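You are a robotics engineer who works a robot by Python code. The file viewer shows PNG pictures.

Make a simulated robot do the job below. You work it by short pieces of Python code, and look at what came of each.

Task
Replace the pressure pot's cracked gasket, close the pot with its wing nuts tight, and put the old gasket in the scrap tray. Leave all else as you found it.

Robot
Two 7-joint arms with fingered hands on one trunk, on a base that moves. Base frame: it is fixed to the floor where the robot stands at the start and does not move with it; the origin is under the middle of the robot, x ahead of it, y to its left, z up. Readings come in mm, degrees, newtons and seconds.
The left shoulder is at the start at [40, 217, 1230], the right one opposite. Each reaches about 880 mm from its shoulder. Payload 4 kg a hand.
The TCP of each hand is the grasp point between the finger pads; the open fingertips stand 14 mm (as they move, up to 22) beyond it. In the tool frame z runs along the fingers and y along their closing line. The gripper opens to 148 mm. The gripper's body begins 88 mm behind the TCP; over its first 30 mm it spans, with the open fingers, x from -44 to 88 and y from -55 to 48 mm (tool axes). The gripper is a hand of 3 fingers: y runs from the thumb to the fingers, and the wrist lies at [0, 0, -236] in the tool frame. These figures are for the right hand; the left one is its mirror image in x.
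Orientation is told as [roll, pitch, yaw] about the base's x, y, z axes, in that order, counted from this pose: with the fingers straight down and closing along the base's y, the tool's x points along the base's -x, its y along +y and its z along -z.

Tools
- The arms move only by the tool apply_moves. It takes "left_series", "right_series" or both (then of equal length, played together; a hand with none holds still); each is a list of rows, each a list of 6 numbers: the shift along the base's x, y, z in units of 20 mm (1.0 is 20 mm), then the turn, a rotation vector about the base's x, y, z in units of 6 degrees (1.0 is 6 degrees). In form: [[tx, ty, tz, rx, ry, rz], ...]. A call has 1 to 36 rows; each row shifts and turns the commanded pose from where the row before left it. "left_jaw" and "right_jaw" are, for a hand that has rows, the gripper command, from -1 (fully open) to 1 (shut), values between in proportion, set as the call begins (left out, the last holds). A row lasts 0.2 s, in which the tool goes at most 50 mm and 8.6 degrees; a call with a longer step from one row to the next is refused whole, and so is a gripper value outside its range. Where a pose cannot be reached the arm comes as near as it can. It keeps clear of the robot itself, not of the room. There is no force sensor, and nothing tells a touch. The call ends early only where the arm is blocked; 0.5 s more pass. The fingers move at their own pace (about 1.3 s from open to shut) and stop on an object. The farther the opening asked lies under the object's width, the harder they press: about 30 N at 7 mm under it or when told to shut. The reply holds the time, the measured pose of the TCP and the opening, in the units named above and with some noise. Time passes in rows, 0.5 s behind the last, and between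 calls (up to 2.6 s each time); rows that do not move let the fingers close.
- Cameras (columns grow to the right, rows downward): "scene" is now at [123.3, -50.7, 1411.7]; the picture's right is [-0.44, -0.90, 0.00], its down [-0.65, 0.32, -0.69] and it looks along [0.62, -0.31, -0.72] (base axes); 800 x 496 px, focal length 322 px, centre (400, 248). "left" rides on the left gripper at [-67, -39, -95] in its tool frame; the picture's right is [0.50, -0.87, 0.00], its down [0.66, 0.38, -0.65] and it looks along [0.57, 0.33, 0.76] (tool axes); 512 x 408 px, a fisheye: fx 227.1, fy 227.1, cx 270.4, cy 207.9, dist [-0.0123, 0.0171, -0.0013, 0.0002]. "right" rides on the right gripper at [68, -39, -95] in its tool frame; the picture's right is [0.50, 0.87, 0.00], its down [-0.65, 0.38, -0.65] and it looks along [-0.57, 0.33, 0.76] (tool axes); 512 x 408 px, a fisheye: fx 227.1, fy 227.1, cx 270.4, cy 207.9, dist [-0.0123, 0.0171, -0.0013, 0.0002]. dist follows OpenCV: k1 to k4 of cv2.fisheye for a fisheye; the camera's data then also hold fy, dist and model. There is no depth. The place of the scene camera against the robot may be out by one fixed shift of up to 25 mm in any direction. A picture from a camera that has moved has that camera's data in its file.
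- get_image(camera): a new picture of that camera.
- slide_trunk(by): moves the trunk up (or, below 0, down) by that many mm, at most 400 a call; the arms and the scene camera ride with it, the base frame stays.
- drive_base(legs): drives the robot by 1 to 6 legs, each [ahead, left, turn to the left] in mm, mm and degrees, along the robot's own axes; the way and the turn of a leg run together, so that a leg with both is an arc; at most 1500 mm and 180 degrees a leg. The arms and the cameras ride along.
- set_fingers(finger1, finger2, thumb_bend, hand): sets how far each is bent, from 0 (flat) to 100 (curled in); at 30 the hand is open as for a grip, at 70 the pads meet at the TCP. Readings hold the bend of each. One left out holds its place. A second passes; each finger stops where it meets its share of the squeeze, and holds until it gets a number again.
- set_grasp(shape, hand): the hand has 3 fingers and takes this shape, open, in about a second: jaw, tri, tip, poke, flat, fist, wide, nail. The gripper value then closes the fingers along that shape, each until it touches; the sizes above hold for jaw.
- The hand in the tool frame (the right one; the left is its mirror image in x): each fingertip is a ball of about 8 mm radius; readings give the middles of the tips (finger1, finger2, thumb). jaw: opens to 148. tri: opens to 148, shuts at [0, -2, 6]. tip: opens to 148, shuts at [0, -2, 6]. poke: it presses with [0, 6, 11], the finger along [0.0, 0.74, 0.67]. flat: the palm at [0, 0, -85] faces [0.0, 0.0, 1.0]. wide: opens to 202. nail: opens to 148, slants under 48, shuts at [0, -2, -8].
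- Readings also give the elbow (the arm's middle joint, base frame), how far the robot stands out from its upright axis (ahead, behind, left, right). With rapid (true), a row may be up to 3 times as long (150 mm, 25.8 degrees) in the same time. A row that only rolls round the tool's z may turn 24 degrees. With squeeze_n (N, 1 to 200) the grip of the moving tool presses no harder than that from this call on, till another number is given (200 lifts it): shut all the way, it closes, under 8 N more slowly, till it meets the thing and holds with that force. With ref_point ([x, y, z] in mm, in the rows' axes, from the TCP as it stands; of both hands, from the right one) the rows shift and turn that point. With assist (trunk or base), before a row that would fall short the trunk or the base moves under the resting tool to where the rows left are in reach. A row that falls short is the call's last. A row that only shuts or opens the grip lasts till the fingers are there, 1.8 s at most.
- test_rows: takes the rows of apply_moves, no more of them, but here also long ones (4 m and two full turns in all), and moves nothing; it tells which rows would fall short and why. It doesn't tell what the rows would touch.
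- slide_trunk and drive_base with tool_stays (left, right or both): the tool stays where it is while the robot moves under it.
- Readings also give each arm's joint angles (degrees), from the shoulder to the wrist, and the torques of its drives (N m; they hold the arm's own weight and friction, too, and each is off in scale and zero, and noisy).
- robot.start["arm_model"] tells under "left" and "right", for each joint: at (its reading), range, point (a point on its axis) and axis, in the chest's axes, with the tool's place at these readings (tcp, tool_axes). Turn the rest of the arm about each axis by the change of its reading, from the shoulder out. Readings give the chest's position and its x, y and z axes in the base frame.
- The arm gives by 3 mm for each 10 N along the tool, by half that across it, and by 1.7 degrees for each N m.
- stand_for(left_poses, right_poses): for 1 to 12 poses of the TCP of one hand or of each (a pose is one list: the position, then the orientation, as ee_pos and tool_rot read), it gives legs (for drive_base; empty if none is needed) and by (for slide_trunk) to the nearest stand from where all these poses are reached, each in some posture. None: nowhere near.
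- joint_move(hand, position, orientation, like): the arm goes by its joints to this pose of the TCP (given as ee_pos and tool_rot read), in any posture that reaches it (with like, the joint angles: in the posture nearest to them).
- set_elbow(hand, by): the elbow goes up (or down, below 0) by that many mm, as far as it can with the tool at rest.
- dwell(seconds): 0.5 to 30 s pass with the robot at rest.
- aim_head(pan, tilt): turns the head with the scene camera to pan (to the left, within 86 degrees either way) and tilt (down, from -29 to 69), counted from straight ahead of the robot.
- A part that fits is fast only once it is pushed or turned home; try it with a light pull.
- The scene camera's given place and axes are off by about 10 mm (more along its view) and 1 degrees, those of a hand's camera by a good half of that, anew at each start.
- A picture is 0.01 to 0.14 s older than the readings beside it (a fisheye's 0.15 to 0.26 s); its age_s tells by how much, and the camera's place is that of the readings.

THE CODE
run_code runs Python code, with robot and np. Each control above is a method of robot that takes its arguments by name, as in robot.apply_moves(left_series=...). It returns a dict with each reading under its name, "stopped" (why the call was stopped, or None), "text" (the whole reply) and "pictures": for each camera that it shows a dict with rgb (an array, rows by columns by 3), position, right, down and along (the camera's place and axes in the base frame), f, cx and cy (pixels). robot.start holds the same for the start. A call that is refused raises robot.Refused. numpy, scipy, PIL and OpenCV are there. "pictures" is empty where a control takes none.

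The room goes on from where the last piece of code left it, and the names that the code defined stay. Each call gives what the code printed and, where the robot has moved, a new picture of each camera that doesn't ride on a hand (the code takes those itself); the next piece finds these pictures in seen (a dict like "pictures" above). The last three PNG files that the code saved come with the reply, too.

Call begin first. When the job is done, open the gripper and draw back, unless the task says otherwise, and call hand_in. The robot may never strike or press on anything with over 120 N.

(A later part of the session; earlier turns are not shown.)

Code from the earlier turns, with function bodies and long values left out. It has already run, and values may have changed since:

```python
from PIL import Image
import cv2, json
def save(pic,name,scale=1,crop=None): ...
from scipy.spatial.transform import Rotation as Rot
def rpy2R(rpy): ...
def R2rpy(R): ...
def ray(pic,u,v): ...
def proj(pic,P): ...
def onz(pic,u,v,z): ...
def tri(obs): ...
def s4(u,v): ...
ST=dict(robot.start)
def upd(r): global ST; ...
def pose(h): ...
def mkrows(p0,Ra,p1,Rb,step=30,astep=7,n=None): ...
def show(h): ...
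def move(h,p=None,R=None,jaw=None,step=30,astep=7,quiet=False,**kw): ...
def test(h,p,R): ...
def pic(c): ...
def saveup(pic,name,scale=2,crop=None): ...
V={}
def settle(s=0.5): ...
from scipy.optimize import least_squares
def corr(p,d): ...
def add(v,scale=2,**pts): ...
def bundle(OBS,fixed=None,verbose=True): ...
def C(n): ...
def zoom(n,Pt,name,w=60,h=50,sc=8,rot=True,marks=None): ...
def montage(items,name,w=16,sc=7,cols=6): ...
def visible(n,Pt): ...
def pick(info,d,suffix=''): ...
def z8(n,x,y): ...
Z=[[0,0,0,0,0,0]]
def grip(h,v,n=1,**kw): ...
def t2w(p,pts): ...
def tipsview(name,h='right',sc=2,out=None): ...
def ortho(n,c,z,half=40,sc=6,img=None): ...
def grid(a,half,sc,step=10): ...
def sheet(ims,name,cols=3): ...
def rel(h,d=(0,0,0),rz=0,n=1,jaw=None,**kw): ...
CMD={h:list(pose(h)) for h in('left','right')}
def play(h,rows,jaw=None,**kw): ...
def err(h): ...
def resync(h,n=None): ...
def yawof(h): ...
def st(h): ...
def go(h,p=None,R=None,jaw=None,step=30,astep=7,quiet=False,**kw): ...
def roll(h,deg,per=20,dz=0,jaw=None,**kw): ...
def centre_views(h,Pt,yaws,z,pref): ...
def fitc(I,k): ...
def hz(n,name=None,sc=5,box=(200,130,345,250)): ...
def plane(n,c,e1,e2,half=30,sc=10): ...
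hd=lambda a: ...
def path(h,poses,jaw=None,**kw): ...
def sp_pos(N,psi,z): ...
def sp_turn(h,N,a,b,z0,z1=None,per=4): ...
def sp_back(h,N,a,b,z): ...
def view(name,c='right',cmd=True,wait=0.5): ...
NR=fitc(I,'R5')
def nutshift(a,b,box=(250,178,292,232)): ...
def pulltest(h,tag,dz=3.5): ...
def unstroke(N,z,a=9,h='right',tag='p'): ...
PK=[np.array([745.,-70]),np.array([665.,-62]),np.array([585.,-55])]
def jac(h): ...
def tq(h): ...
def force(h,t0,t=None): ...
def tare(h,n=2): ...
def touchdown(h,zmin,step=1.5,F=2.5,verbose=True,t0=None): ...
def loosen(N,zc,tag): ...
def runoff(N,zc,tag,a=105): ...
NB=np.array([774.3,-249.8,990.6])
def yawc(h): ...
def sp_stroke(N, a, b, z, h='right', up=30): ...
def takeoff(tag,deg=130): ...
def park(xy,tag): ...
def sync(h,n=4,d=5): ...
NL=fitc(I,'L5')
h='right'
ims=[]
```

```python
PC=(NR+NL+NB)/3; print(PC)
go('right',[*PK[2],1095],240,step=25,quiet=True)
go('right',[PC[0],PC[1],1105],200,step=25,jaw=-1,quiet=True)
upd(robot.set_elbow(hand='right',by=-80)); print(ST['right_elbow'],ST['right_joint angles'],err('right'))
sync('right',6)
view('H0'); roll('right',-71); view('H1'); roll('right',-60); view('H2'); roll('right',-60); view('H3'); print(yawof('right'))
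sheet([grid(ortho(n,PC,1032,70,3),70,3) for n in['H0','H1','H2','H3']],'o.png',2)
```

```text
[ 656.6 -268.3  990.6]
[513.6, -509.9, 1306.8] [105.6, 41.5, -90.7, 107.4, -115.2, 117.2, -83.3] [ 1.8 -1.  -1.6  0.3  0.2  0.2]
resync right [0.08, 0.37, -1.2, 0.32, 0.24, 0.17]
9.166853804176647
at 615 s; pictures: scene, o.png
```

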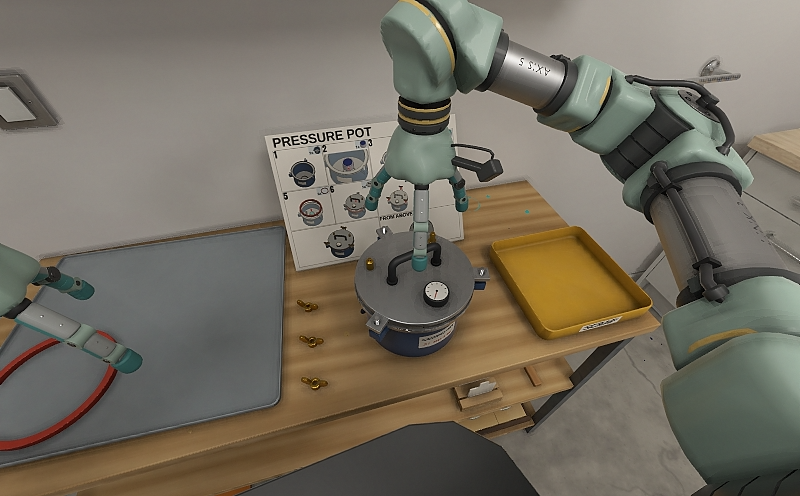

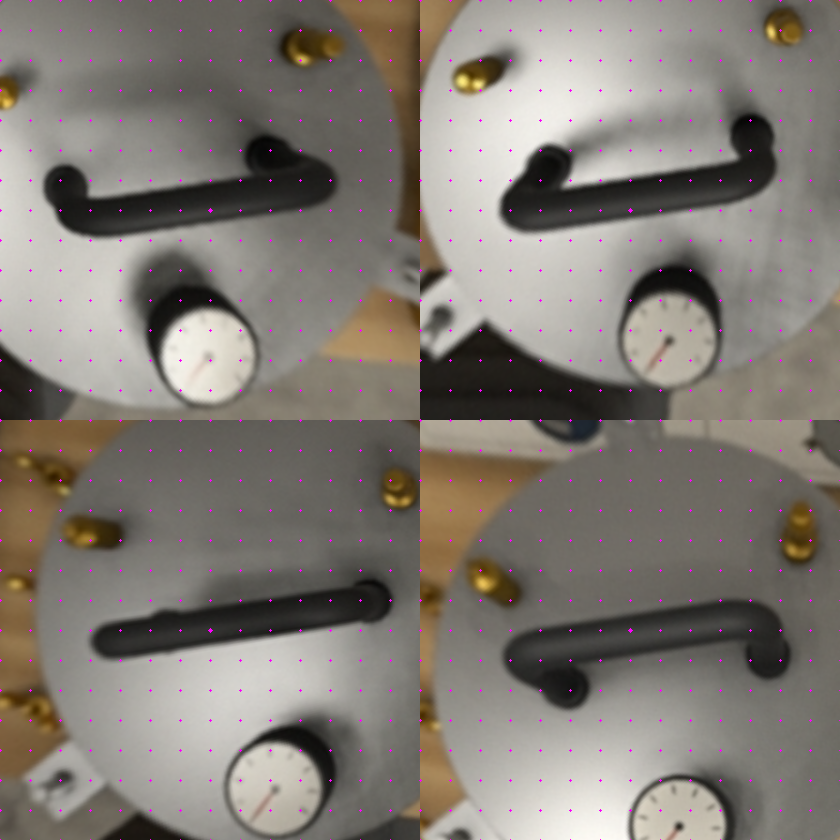

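```python
roll('right',90)
HB=PC[:2]+np.array([1.0,0.15])
grip('right',1,squeeze_n=10)
go('right',[*HB,1062],99,step=12)
touchdown('right',1035); st('right')
```

```text
right jaw 1 w 0.0 bend [70.0, 70.0, 70.0] tips [[6.0, 3.9, 6.3], [-5.7, 3.6, 7.0], [-0.9, -6.3, 6.1]]
r cmd [ 657.6 -268.1 1062. ] yaw 99.0 err [ 0.9  0.1  0.9 -0.   0.2 -0.2] w 0.0 tips [ 6.   3.9  6.3 -5.7  3.6  7.  -0.9 -6.3  6.1] tq [15.0, -0.1, 6.0, 0.06, 0.0, -0.07, 0.08] q7 19
z 1059.0 F [-0.2 -0.2  0.8] ez -0.3
z 1057.5 F [-0.3 -0.5  0.4] ez 0.9
z 1056.0 F [-0.3 -0.2  0.9] ez 0.3
z 1054.5 F [-0.2 -0.1  0.8] ez -0.3
z 1053.0 F [-0.2 -0.2  0.1] ez 1.3
z 1051.5 F [-0.3 -0.4  1.3] ez 1.9
z 1050.0 F [-1.7  0.5  4.3] ez 3.2
r cmd [ 657.6 -268.1 1050. ] yaw 99.0 err [-0.5  0.4  3.2 -0.   0.1  0. ] w 0.0 tips [ 6.   3.9  6.3 -5.2  4.6  7.7 -0.9 -6.3  6.1] tq [13.36, -0.67, 4.89, -0.29, -0.34, -0.21, 0.02] q7 19
at 629 s; pictures: scene
```

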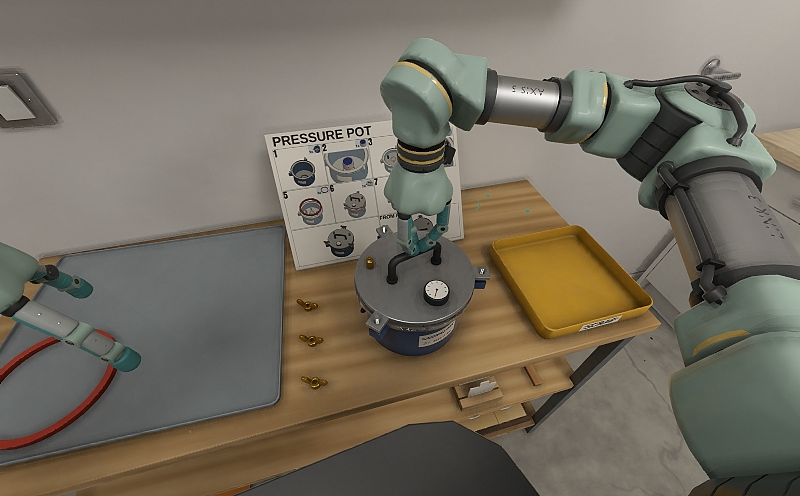

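```python
rel('right',(0,0,20),n=2); grip('right',0.0,squeeze_n=200)
LG=np.r_[HB+3*hd(189)[:2],1033.5]
go('right',[*LG[:2],1070],99,quiet=True); sync('right',4)
go('right',LG,99,step=8); t0=tare('right'); view('L0')
grip('right',1,squeeze_n=40); settle(1.0); st('right'); print(force('right',t0)); view('L1')
save(V['L0'],'a.png',2); save(V['L1'],'b.png',2)
```

```text
right jaw 0.0 w 73.2 bend [50.0, 50.0, 50.0] tips [[39.7, 23.0, 6.3], [-38.8, 21.4, 5.6], [0.7, -44.9, 6.0]]
resync right [-0.4, -0.81, 1.2, -0.02, 0.15, -0.1]
r cmd [ 654.6 -268.6 1033.5] yaw 99.0 err [-1.3  0.3 -0.5 -0.   0.2 -0.1] w 73.2 tips [ 39.7  23.    6.3 -38.8  21.4   5.6   0.7 -44.9   6. ] tq [15.04, -0.05, 6.1, 0.65, 0.02, -0.04, 0.08] q7 21
right jaw 1 w 7.4 bend [67.0, 67.0, 65.0] tips [[8.4, 7.6, 7.9], [-9.2, 7.4, 7.9], [-0.5, -17.2, 6.0]]
r cmd [ 654.6 -268.6 1033.5] yaw 99.0 err [-1.2  1.7 -2.5 -0.   0.3 -0.2] w 8.1 tips [ 3.7  0.9  4.2 -5.3 -0.1  5.  -0.1 -9.5  3.5] tq [19.77, 0.16, 9.09, 0.33, -0.07, -0.11, 0.0] q7 21
[ -0.5   0.3 -10.1  -0.    0.   -0. ]
at 641 s; pictures: scene, a.png, b.png
```

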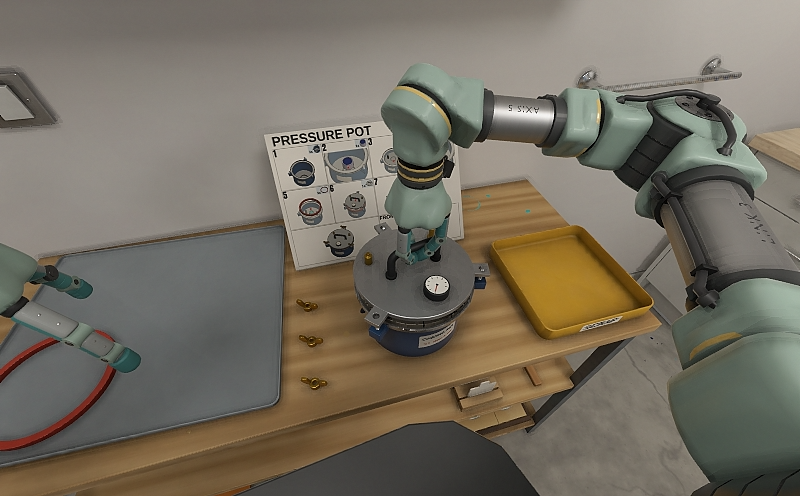

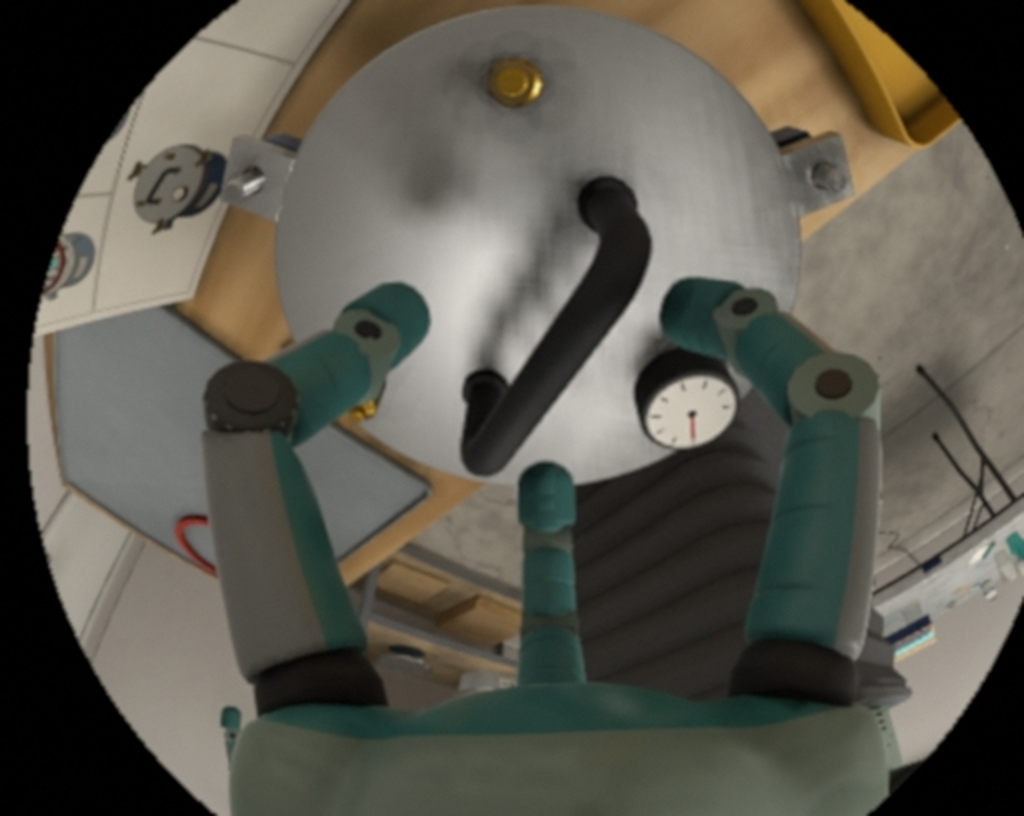

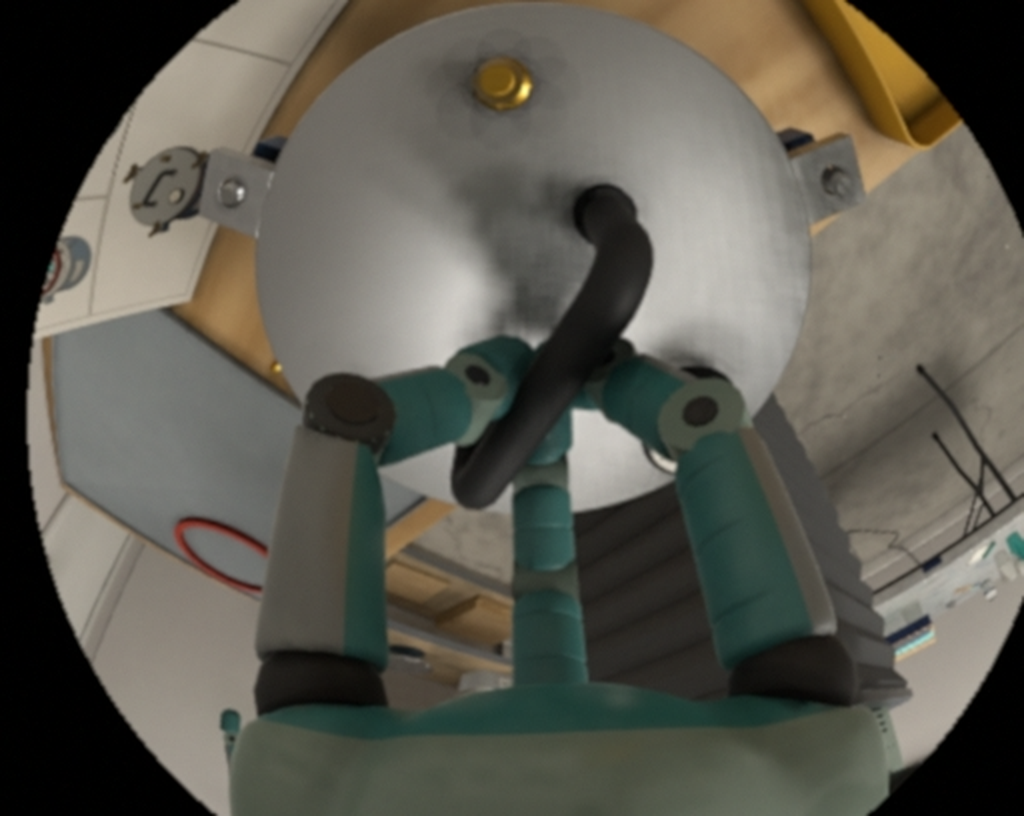

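```python
for i in range(6):
    rel('right',(0,0,4),n=2); print(CMD['right'][0][2],force('right',t0)[:3],np.array(ST['right_fingertips']).ravel())
    if force('right',t0)[2]<-16: break
view('L2'); save(V['L2'],'b.png',2); view('S4','scene'); save(V['S4'],'s.png',5,(330,190,510,370))
```

```text
1037.5000000000002 [ -0.6   0.4 -10.1] [ 3.7  0.9  4.2 -5.3 -0.1  5.  -0.1 -9.5  3.5]
1041.5000000000002 [-1.1 -0.1 -8.4] [ 3.7  0.9  4.2 -5.3 -0.1  5.  -0.1 -9.5  3.5]
1045.5000000000002 [ 0.2  0.1 -9.2] [ 4.3 -0.3  4.7 -5.3 -0.1  5.  -0.1 -9.5  3.5]
1049.5000000000002 [  0.3   0.2 -10. ] [ 4.3 -0.3  4.7 -5.3 -0.1  5.  -0.1 -9.5  3.5]
1053.5000000000002 [ 0.3  0.1 -9.6] [ 4.3 -0.3  4.7 -5.3 -0.1  5.  -0.1 -9.5  3.5]
1057.5000000000002 [ 0.1  0.1 -8.9] [ 4.3 -0.3  4.7 -5.3 -0.1  5.  -0.1 -9.5  3.5]
at 648 s; pictures: scene, b.png, s.png
```

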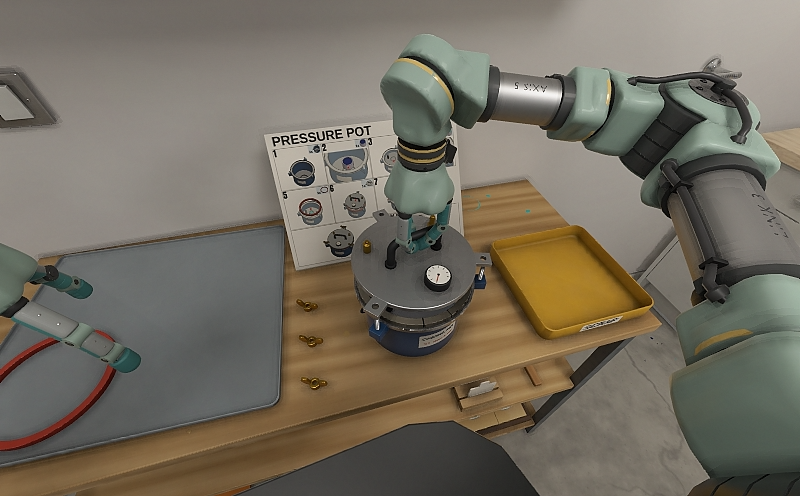

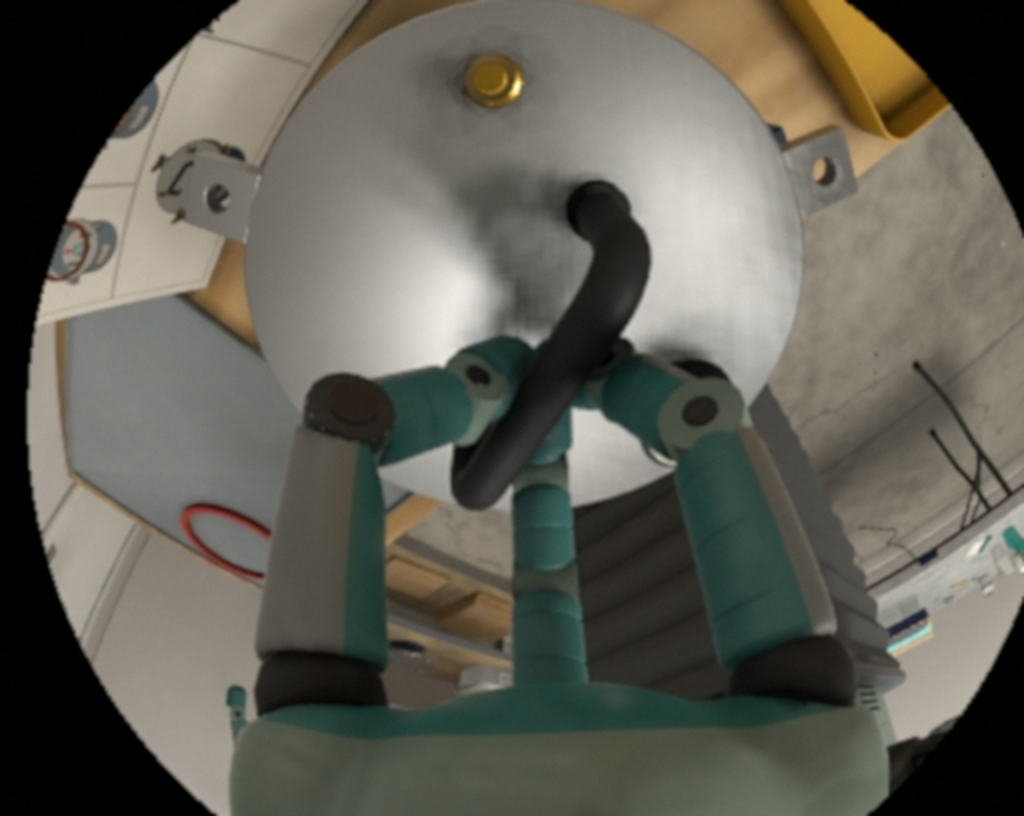

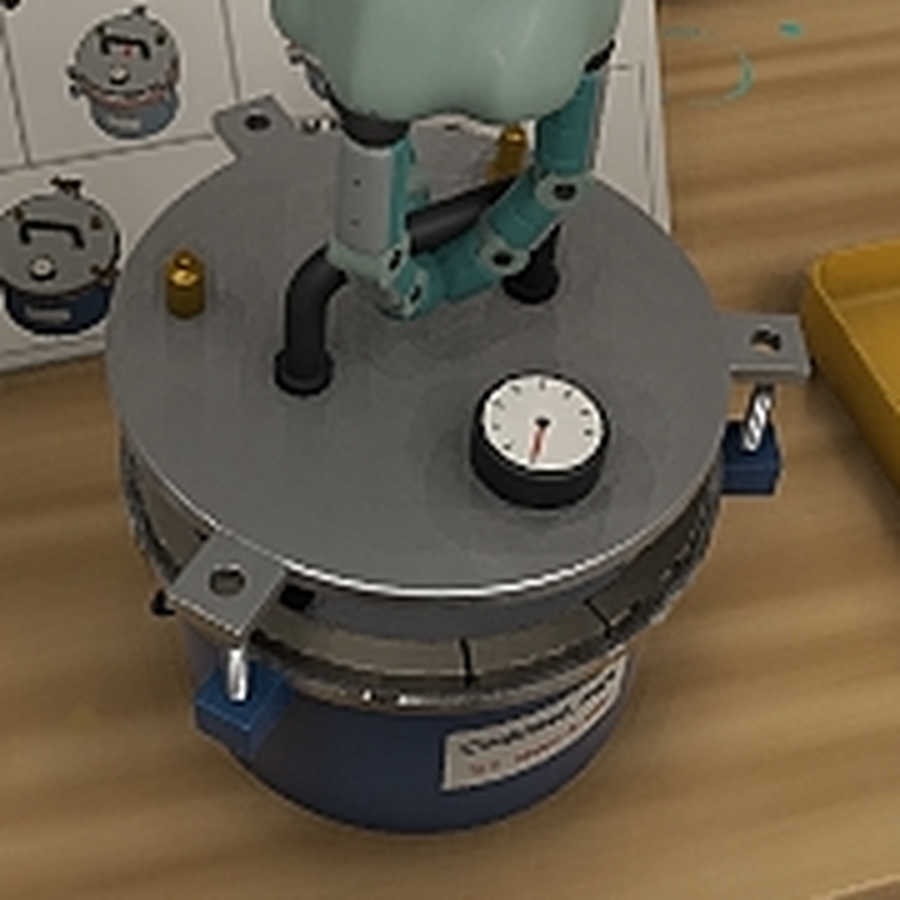

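```python
def smooth(h,p,R=None,vmax=12,amax=4,quiet=False,**kw):
    p0,Ra=CMD[h]
    if R is None: R=Ra
    elif np.shape(R)==(): R=rpy2R([0,0,R])
    d=np.array(p,float)-p0; rv=Rot.from_matrix(R@Ra.T).as_rotvec(degrees=True)
    n=int(min(36,max(3,np.ceil(1.57*np.linalg.norm(d)/vmax),np.ceil(1.57*np.linalg.norm(rv)/amax))))
    s=np.diff((1-np.cos(np.linspace(0,np.pi,n+1)))/2)
    r=play(h,[list(d*k/20)+list(rv*k/6) for k in s],**kw)
    if not quiet: st(h)
    if r.get('bad'): raise RuntimeError('off')
    return r
smooth('right',[LG[0],LG[1],1085],vmax=8)
smooth('right',[630,-600,1085],vmax=15)
smooth('right',[630,-600,1020],vmax=10)
view('L3'); save(V['L3'],'b.png',2); view('S5','scene'); save(V['S5'],'s.png',5,(330,190,510,370))
```

```text
r cmd [ 654.6 -268.6 1085. ] yaw 99.0 err [-0.7  1.4 -0.7 -0.   0.3 -0. ] w 8.0 tips [ 4.3 -0.3  4.7 -5.3 -0.1  5.  -0.1 -9.5  3.5] tq [19.5, -1.18, 8.63, -0.73, 0.11, 0.07, -0.01] q7 18
r cmd [ 630. -600. 1085.] yaw 99.0 err [-0.1 -0.4 -1.1  0.1  0.2  0. ] w 8.0 tips [ 4.3 -0.3  4.7 -5.3 -0.1  5.  -0.1 -9.5  3.5] tq [13.74, -7.01, 9.02, 0.27, 0.11, 0.0, 0.07] q7 -39
r cmd [ 630. -600. 1020.] yaw 99.0 err [-0.2  1.2  0.2  0.1  0.2  0. ] w 8.0 tips [ 4.3 -0.3  4.7 -5.3 -0.1  5.  -0.1 -9.5  3.5] tq [13.45, -3.14, 9.15, 0.6, 0.14, -0.12, 0.07] q7 -31
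at 661 s; pictures: scene, b.png, s.png
```

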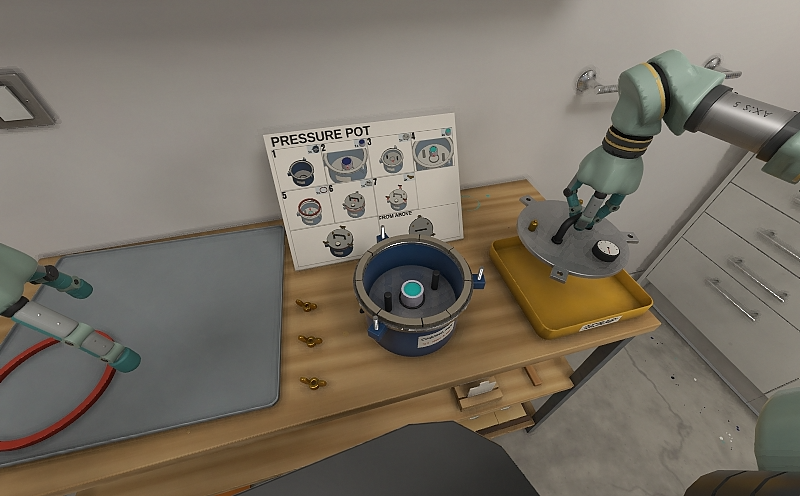

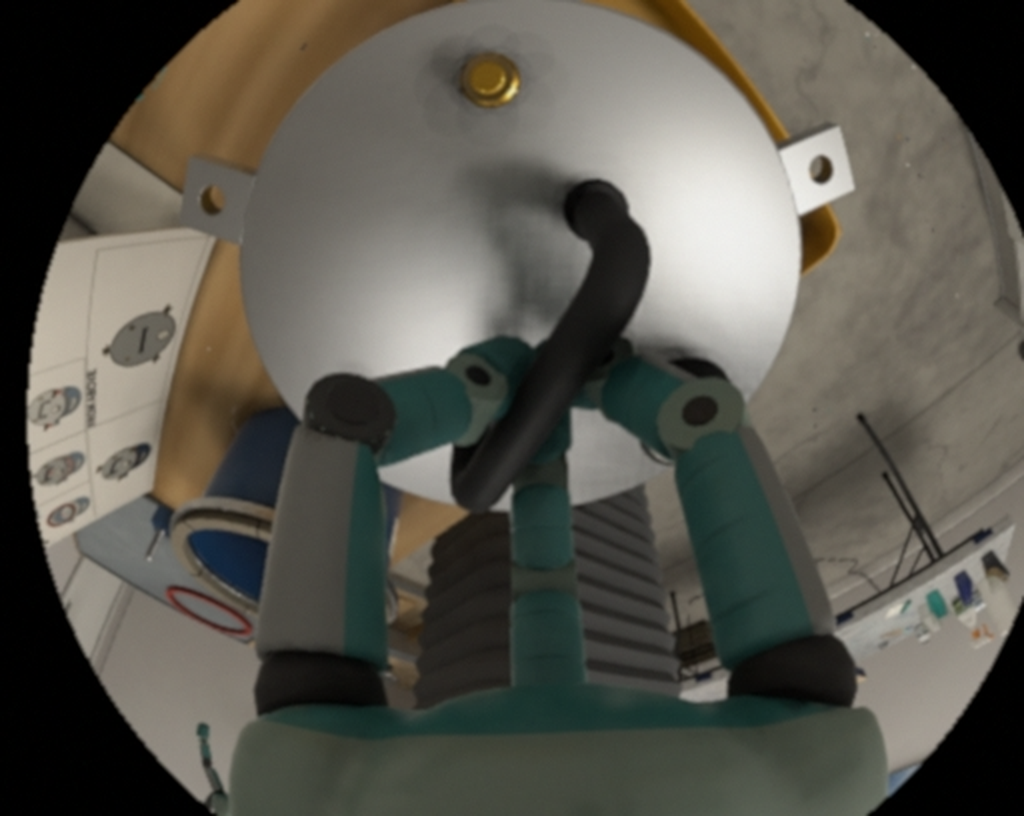

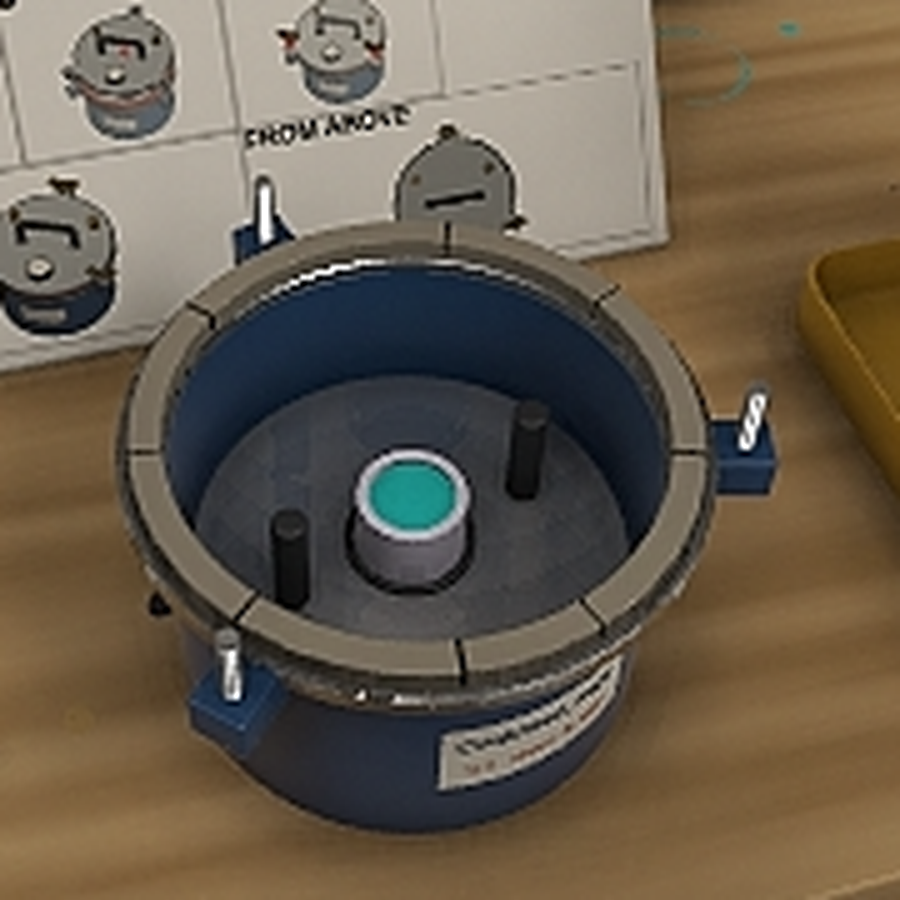

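```python
CMD['left']=list(pose('left')); sync('left',4)
go('left',[590,-120,1060],150,step=25); view('G0','left')
go('left',[600,-165,1020],150,step=15); view('G1','left')
go('left',[PC[0],PC[1],1040],150,step=20); sync('left',4); view('G2','left')
save(V['G0'],'a.png',2); save(V['G1'],'b.png',2); save(V['G2'],'c.png',2)
```

```text
resync left [-0.1, 0.97, -0.25, 0.07, 0.0, -0.0]
l cmd [ 590. -120. 1060.] yaw 150.0 err [-0.8 -0.8  0.9  0.6 -0.2 -0.2] w 148.0 tips [-70.5  41.1   6.1  71.2  41.7   6.4  -0.5 -82.3   6.1] tq [16.8, 0.47, 5.04, -0.63, 0.1, -0.27, -0.07] q7 116
l cmd [ 600. -165. 1020.] yaw 150.0 err [ 0.3  0.3  0.5  0.4  0.1 -0.2] w 148.0 tips [-70.5  41.1   6.1  71.2  41.7   6.4  -0.5 -82.3   6.1] tq [17.14, -0.69, 4.99, 0.27, -0.1, -0.24, 0.0] q7 116
l cmd [ 656.6 -268.3 1040. ] yaw 150.0 err [-1.1 -1.7  0.1  0.4  0.1 -0.2] w 148.0 tips [-70.5  41.1   6.1  71.2  41.7   6.4  -0.5 -82.3   6.1] tq [18.13, 1.21, 4.36, 0.23, 0.01, -0.1, 0.03] q7 100
resync left [-1.34, -0.35, 0.57, 0.35, 0.15, -0.2]
at 675 s; pictures: scene, a.png, b.png, c.png
```

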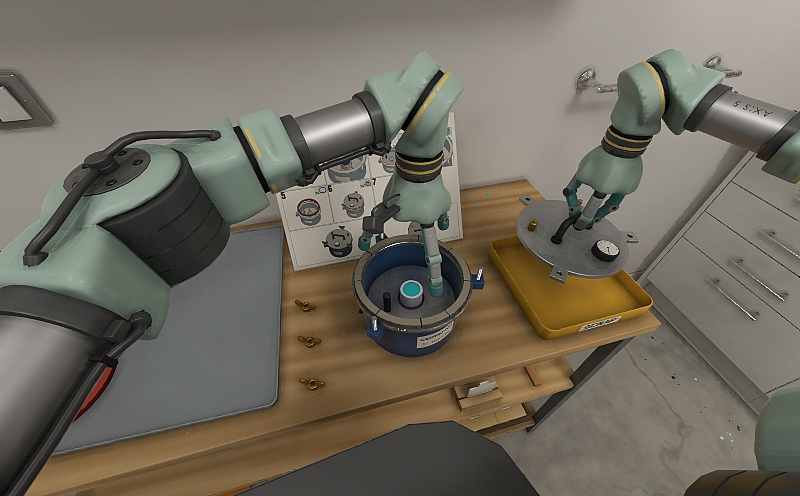

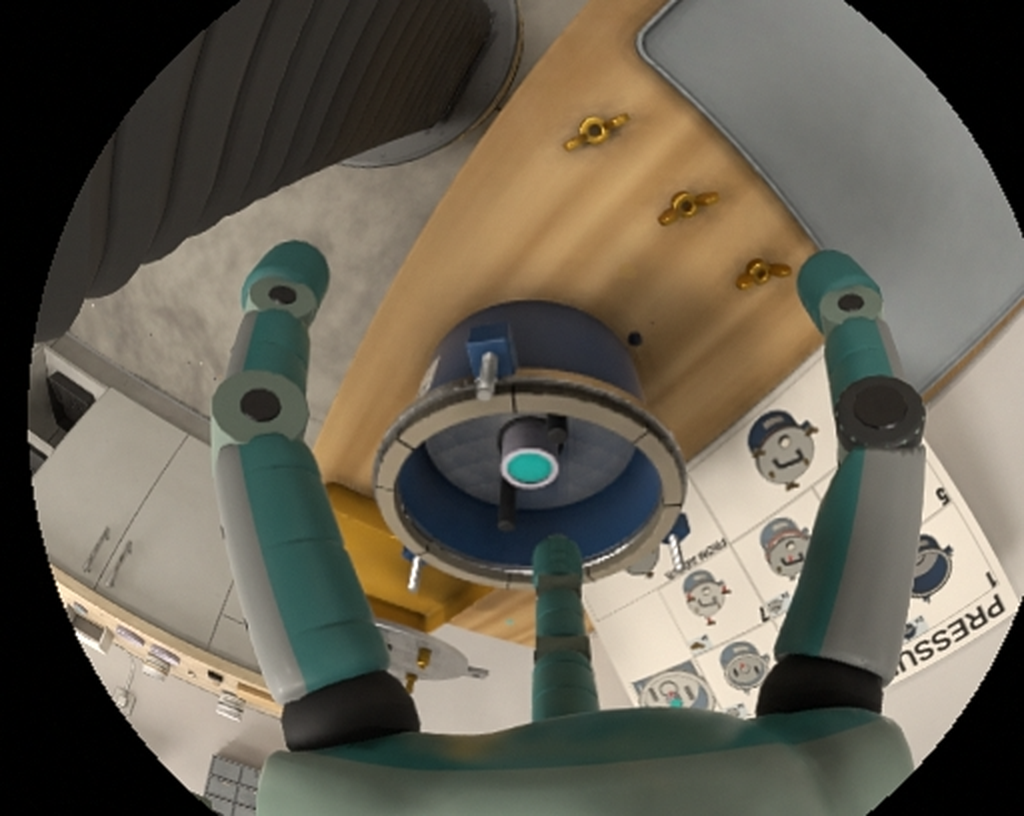

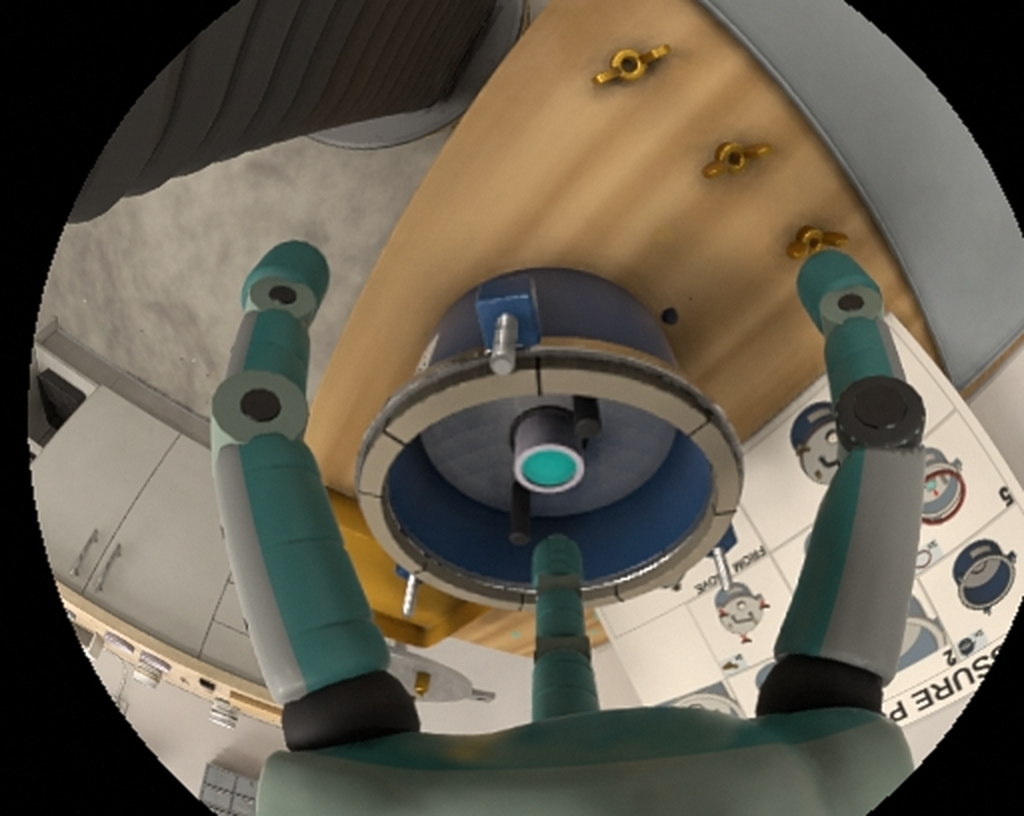

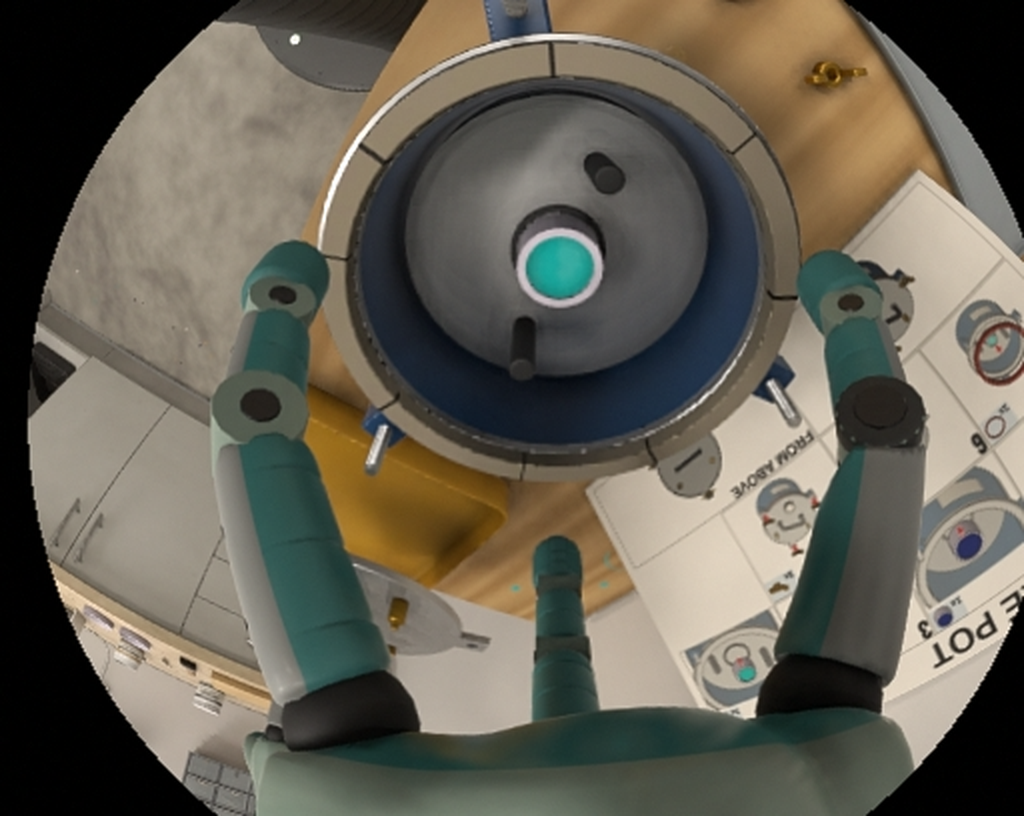

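```python
def crop(n,box,sc): return np.array(Image.fromarray(V[n]['rgb']).crop(box).resize((int((box[2]-box[0])*sc),int((box[3]-box[1])*sc)),Image.BICUBIC))
Image.fromarray(crop('G1',(170,130,380,315),6)).save('a.png')
Image.fromarray(crop('G2',(150,0,410,250),5)).save('b.png')
```

```text
at 675 s; pictures: a.png, b.png
```

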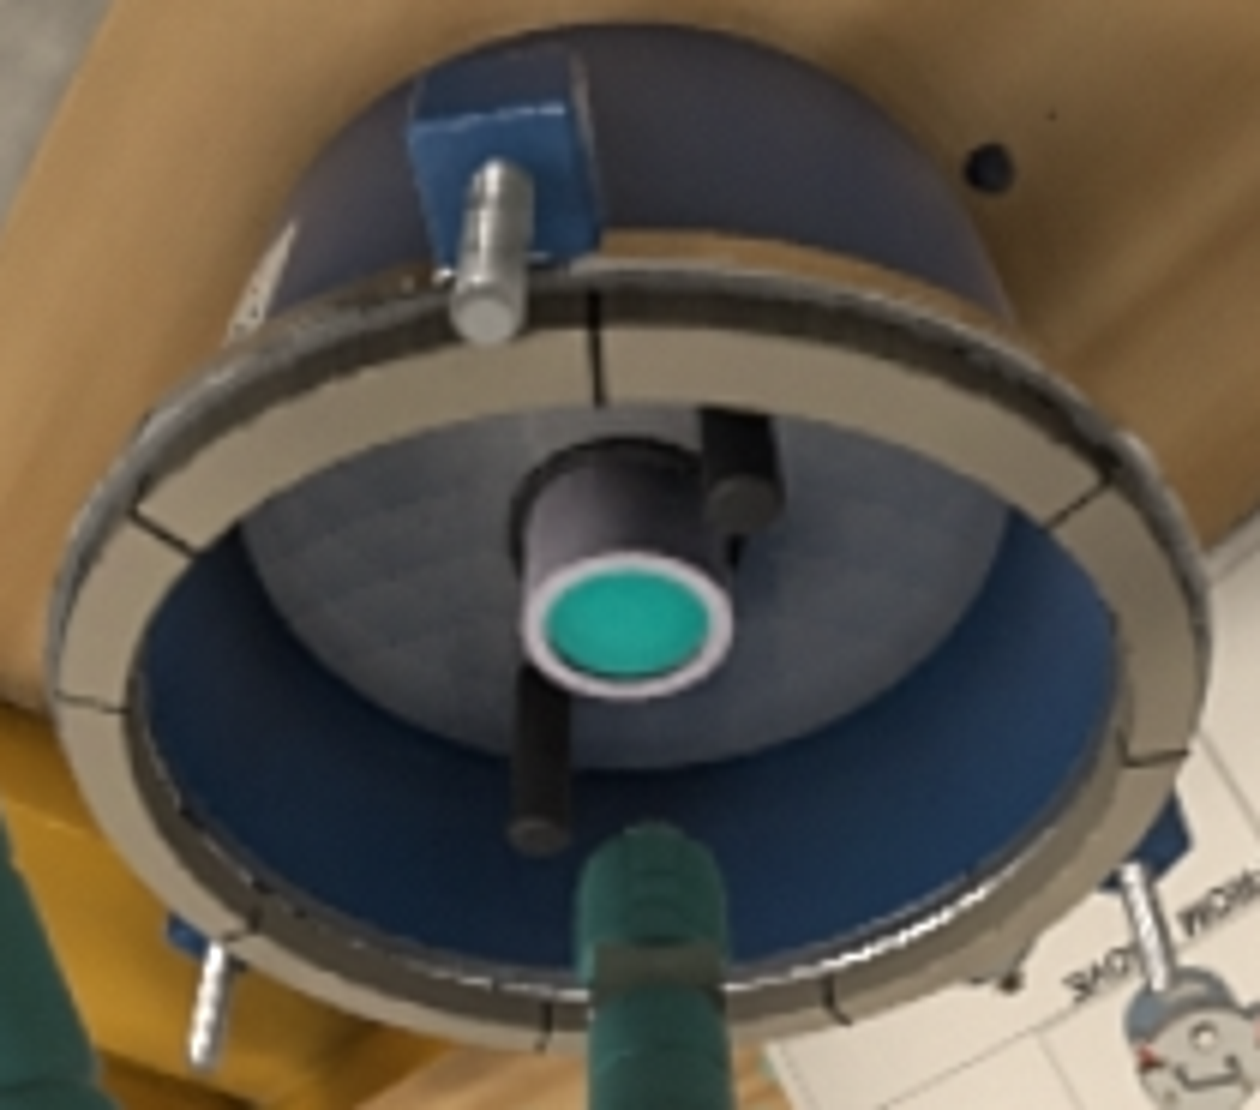

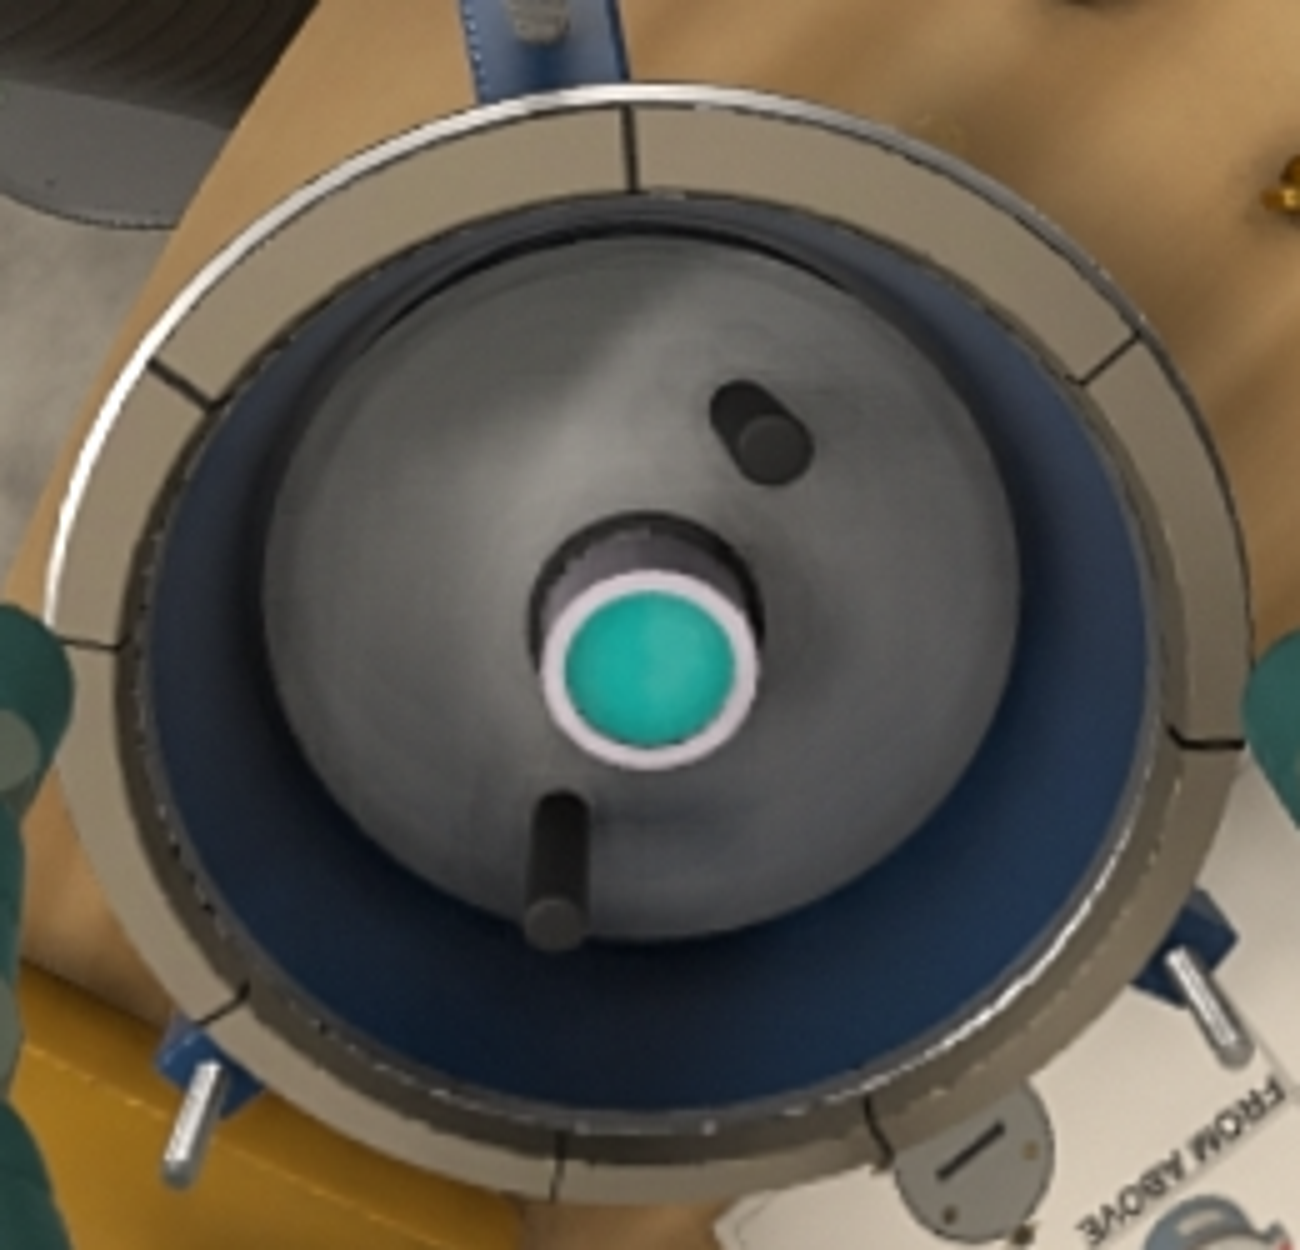

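```python
g1=lambda x,y:(C('G1'),170+x/6,130+y/6); g2=lambda x,y:(C('G2'),150+x/5,y/5)
F={'k0o':((594,323),(627,108)),'k0i':((600,407),(632,190)),'k1o':((137,519),(150,364)),'k1i':((195,553),(209,405)),'k2o':((1111,483),(1139,340)),'k2i':((1048,526),(1082,383)),
'k3i':((127,710),(118,646)),'k4o':((1187,755),(1243,745)),'k4i':((1128,762),(1184,743)),'k5o':((224,940),(202,1022)),'k5i':((257,930),(243,1002)),'k6o':((541,1051),(555,1201)),'k6i':((549,1032),(558,1160)),
'sR':((202,1060),(177,1172)),'post1':((742,503),(774,450)),'post2':((540,835),(554,925)),'cup':((627,625),(650,668))}
GP={}
for k,(a,b) in F.items():
    p,e=tri([g1(*a),g2(*b)]); GP[k]=p; print(k,p,e,'r',round(np.linalg.norm(p[:2]-PC[:2]),1))
def circ(pts):
    pts=np.array(pts)[:,:2]; s=least_squares(lambda x:np.linalg.norm(pts-x[:2],axis=1)-x[2],[*pts.mean(0),100]); return s.x,np.abs(s.fun).max()
print(circ([GP[k] for k in GP if k[0]=='k' and k[-1]=='o']),circ([GP[k] for k in GP if k[0]=='k' and k[-1]=='i']))
zg=np.mean([GP[k][2] for k in GP if k[0]=='k'])
o=GP['k0o']
# vertical extent on the near outer face
for y in(323,293,270,262,230):
    oo,d=ray(*g1(594 if y>280 else 620,y)); 
    for rr in(101.5,105):
        s=least_squares(lambda t:np.linalg.norm((oo+t[0]*d)[:2]-PC[:2])-rr,[150]); print(y,rr,(oo+s.x[0]*d)[2].round(1),end=' | ')
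    print()
```

```text
k0o [ 601.3 -182.   970.2] [0.0, 0.0] r 102.5
k0i [ 607.9 -192.   972.1] [0.1, 0.1] r 90.5
k1o [ 559.5 -243.   973.1] [0.1, 0.1] r 100.3
k1i [ 569.8 -245.6  972.3] [0.2, 0.2] r 89.7
k2o [ 678.9 -167.1  970.6] [0.5, 0.5] r 103.7
k2i [ 675.8 -178.2  970.9] [0.6, 0.6] r 92.1
k3i [ 570.8 -286.6  973.8] [0.1, 0.1] r 87.7
k4o [ 739.6 -206.1  972.2] [0.5, 0.5] r 103.7
k4i [ 729.6 -212.7  972.4] [0.7, 0.7] r 91.8
k5o [ 608.8 -350.1  975.7] [0.6, 0.6] r 94.8
k5i [ 614.  -342.6  974.7] [0.1, 0.1] r 85.6
k6o [ 689.7 -360.1  974.8] [0.3, 0.3] r 97.6
k6i [ 684.  -346.7  976.7] [0.9, 0.9] r 83.1
sR [ 614.3 -372.3  994.1] [0.1, 0.1] r 112.2
post1 [ 649.6 -216.1  944.2] [0.2, 0.2] r 52.7
post2 [ 664.8 -316.3  946.4] [0.5, 0.5] r 48.7
cup [ 656.7 -265.7  928.5] [0.2, 0.2] r 2.6
(array([ 658.1, -264.4,  100.1]), np.float64(1.1432227309230143)) (array([ 656.5, -264.2,   88.3]), np.float64(1.3337669084299364))
323 101.5 968.7 | 323 105 973.9 | 
293 101.5 961.6 | 293 105 967.1 | 
270 101.5 956.0 | 270 105 961.6 | 
262 101.5 953.9 | 262 105 959.6 | 
230 101.5 945.2 | 230 105 951.2 |
at 675 s; pictures: none, as the robot has not moved
```

```python
def tips(h):
    t=np.array(ST[h+'_fingertips']); return 'r %s z %s bend %s'%(np.hypot(t[:,0],t[:,1]),t[:,2],ST[h+'_bend'])
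def fing(h,b):
    b=[b]*3 if np.shape(b)==() else b
    r=upd(robot.set_fingers(finger1=float(b[0]),finger2=float(b[1]),thumb_bend=float(b[2]),hand=h)); print(b,tips(h)); return r
play('left',Z,-1,squeeze_n=8)
for b in[34,30,27,24,20,34]: fing('left',b)
upd(robot.set_grasp(shape='wide',hand='left')); print('wide',tips('left'))
for v in[-0.75,-0.6,-0.45,-0.3]:
    play('left',Z,v); settle(); print(v,ST['left_grip_width'],tips('left'))
```

```text
[34, 34, 34] r [84.9 84.2 80.5] z [5.6 5.7 5. ] bend [28.0, 28.0, 32.0]
[30, 30, 30] r [81.7 82.5 81.6] z [5.6 6.2 6.4] bend [30.0, 30.0, 30.0]
[27, 27, 27] r [86.2 85.2 85.2] z [5.1 4.9 5.1] bend [27.0, 27.0, 28.0]
[24, 24, 24] r [89.6 88.4 89.1] z [3.4 2.8 3.4] bend [24.0, 24.0, 16.0]
[20, 20, 20] r [93.1 93.4 93. ] z [0.2 0.1 0.4] bend [20.0, 20.0, 12.0]
[34, 34, 34] r [81.9 82.  85.4] z [6.  5.5 2.6] bend [31.0, 30.0, 22.0]
wide r [109.3 110.1 109.1] z [-11.2 -11.8 -12.9] bend [5.0, 5.0, 0.0]
-0.75 176.5 r [95.9 95.7 96.2] z [-3.1 -3.3 -3.4] bend [18.0, 18.0, 13.0]
-0.6 157.7 r [89.2 89.2 89.1] z [3.1 2.8 2.3] bend [25.0, 25.0, 22.0]
-0.45 145.8 r [82.  80.2 82.2] z [5.7 5.5 5.8] bend [30.0, 31.0, 31.0]
-0.3 131.7 r [74.2 73.1 73.4] z [5.3 6.5 5.9] bend [35.0, 35.0, 34.0]
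at 690 s; pictures: scene
```

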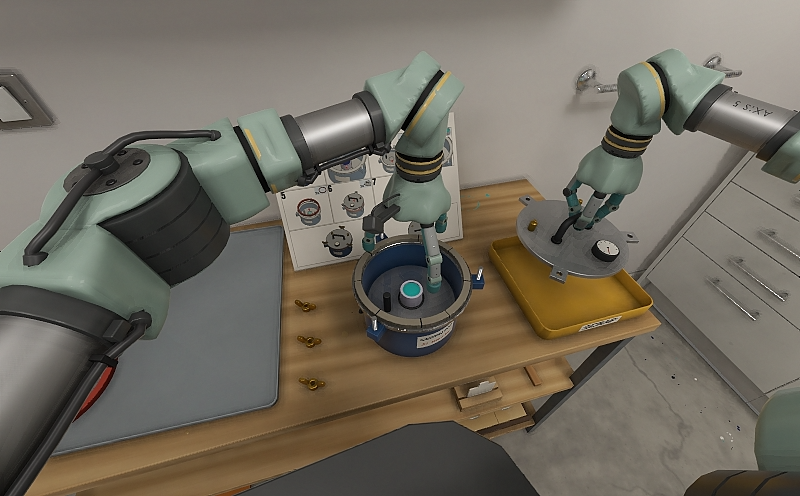

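```python
sync('left',4)
go('left',[PC[0],PC[1],1015],150,step=10)
view('G3','left'); roll('left',-60); view('G4','left'); roll('left',-60); view('G5','left'); st('left')
def circle_pts(c,r,z,n=90): 
    a=np.linspace(0,2*np.pi,n,endpoint=False); return np.c_[c[0]+r*np.cos(a),c[1]+r*np.sin(a),np.full(n,z)]
def ortho_c(n,c,z,rs,half=135,sc=2.5):
    a=ortho(n,c,z,half,sc).copy()
    for r in rs:
        for t in np.linspace(0,2*np.pi,72,endpoint=False): cv2.circle(a,(int((half+r*np.cos(t))*sc),int((half+r*np.sin(t))*sc)),1,(255,0,255),-1)
    return a
sheet([ortho_c(n,PC,971,[89.5,101.5]) for n in['G3','G4','G5','G2']],'o.png',2)
```

```text
resync left [-0.1, 0.42, -0.13, 0.02, -0.01, -0.0]
l cmd [ 656.6 -268.3 1015. ] yaw 150.0 err [ 0.4  1.   0.   0.3  0.2 -0.2] w 131.7 tips [-64.6  36.5   5.3  63.3  36.6   6.5  -0.5 -73.4   5.9] tq [17.58, 0.56, 4.2, 0.32, -0.06, -0.25, 0.0] q7 102
l cmd [ 656.6 -268.3 1015. ] yaw 30.0 err [ 1.2  0.6 -0.3  0.1  0.1  0.2] w 131.7 tips [-64.6  36.5   5.3  63.3  36.6   6.5  -0.5 -73.4   5.9] tq [17.83, 0.7, 4.43, -0.76, -0.03, -0.22, 0.03] q7 -13
at 698 s; pictures: scene, o.png
```

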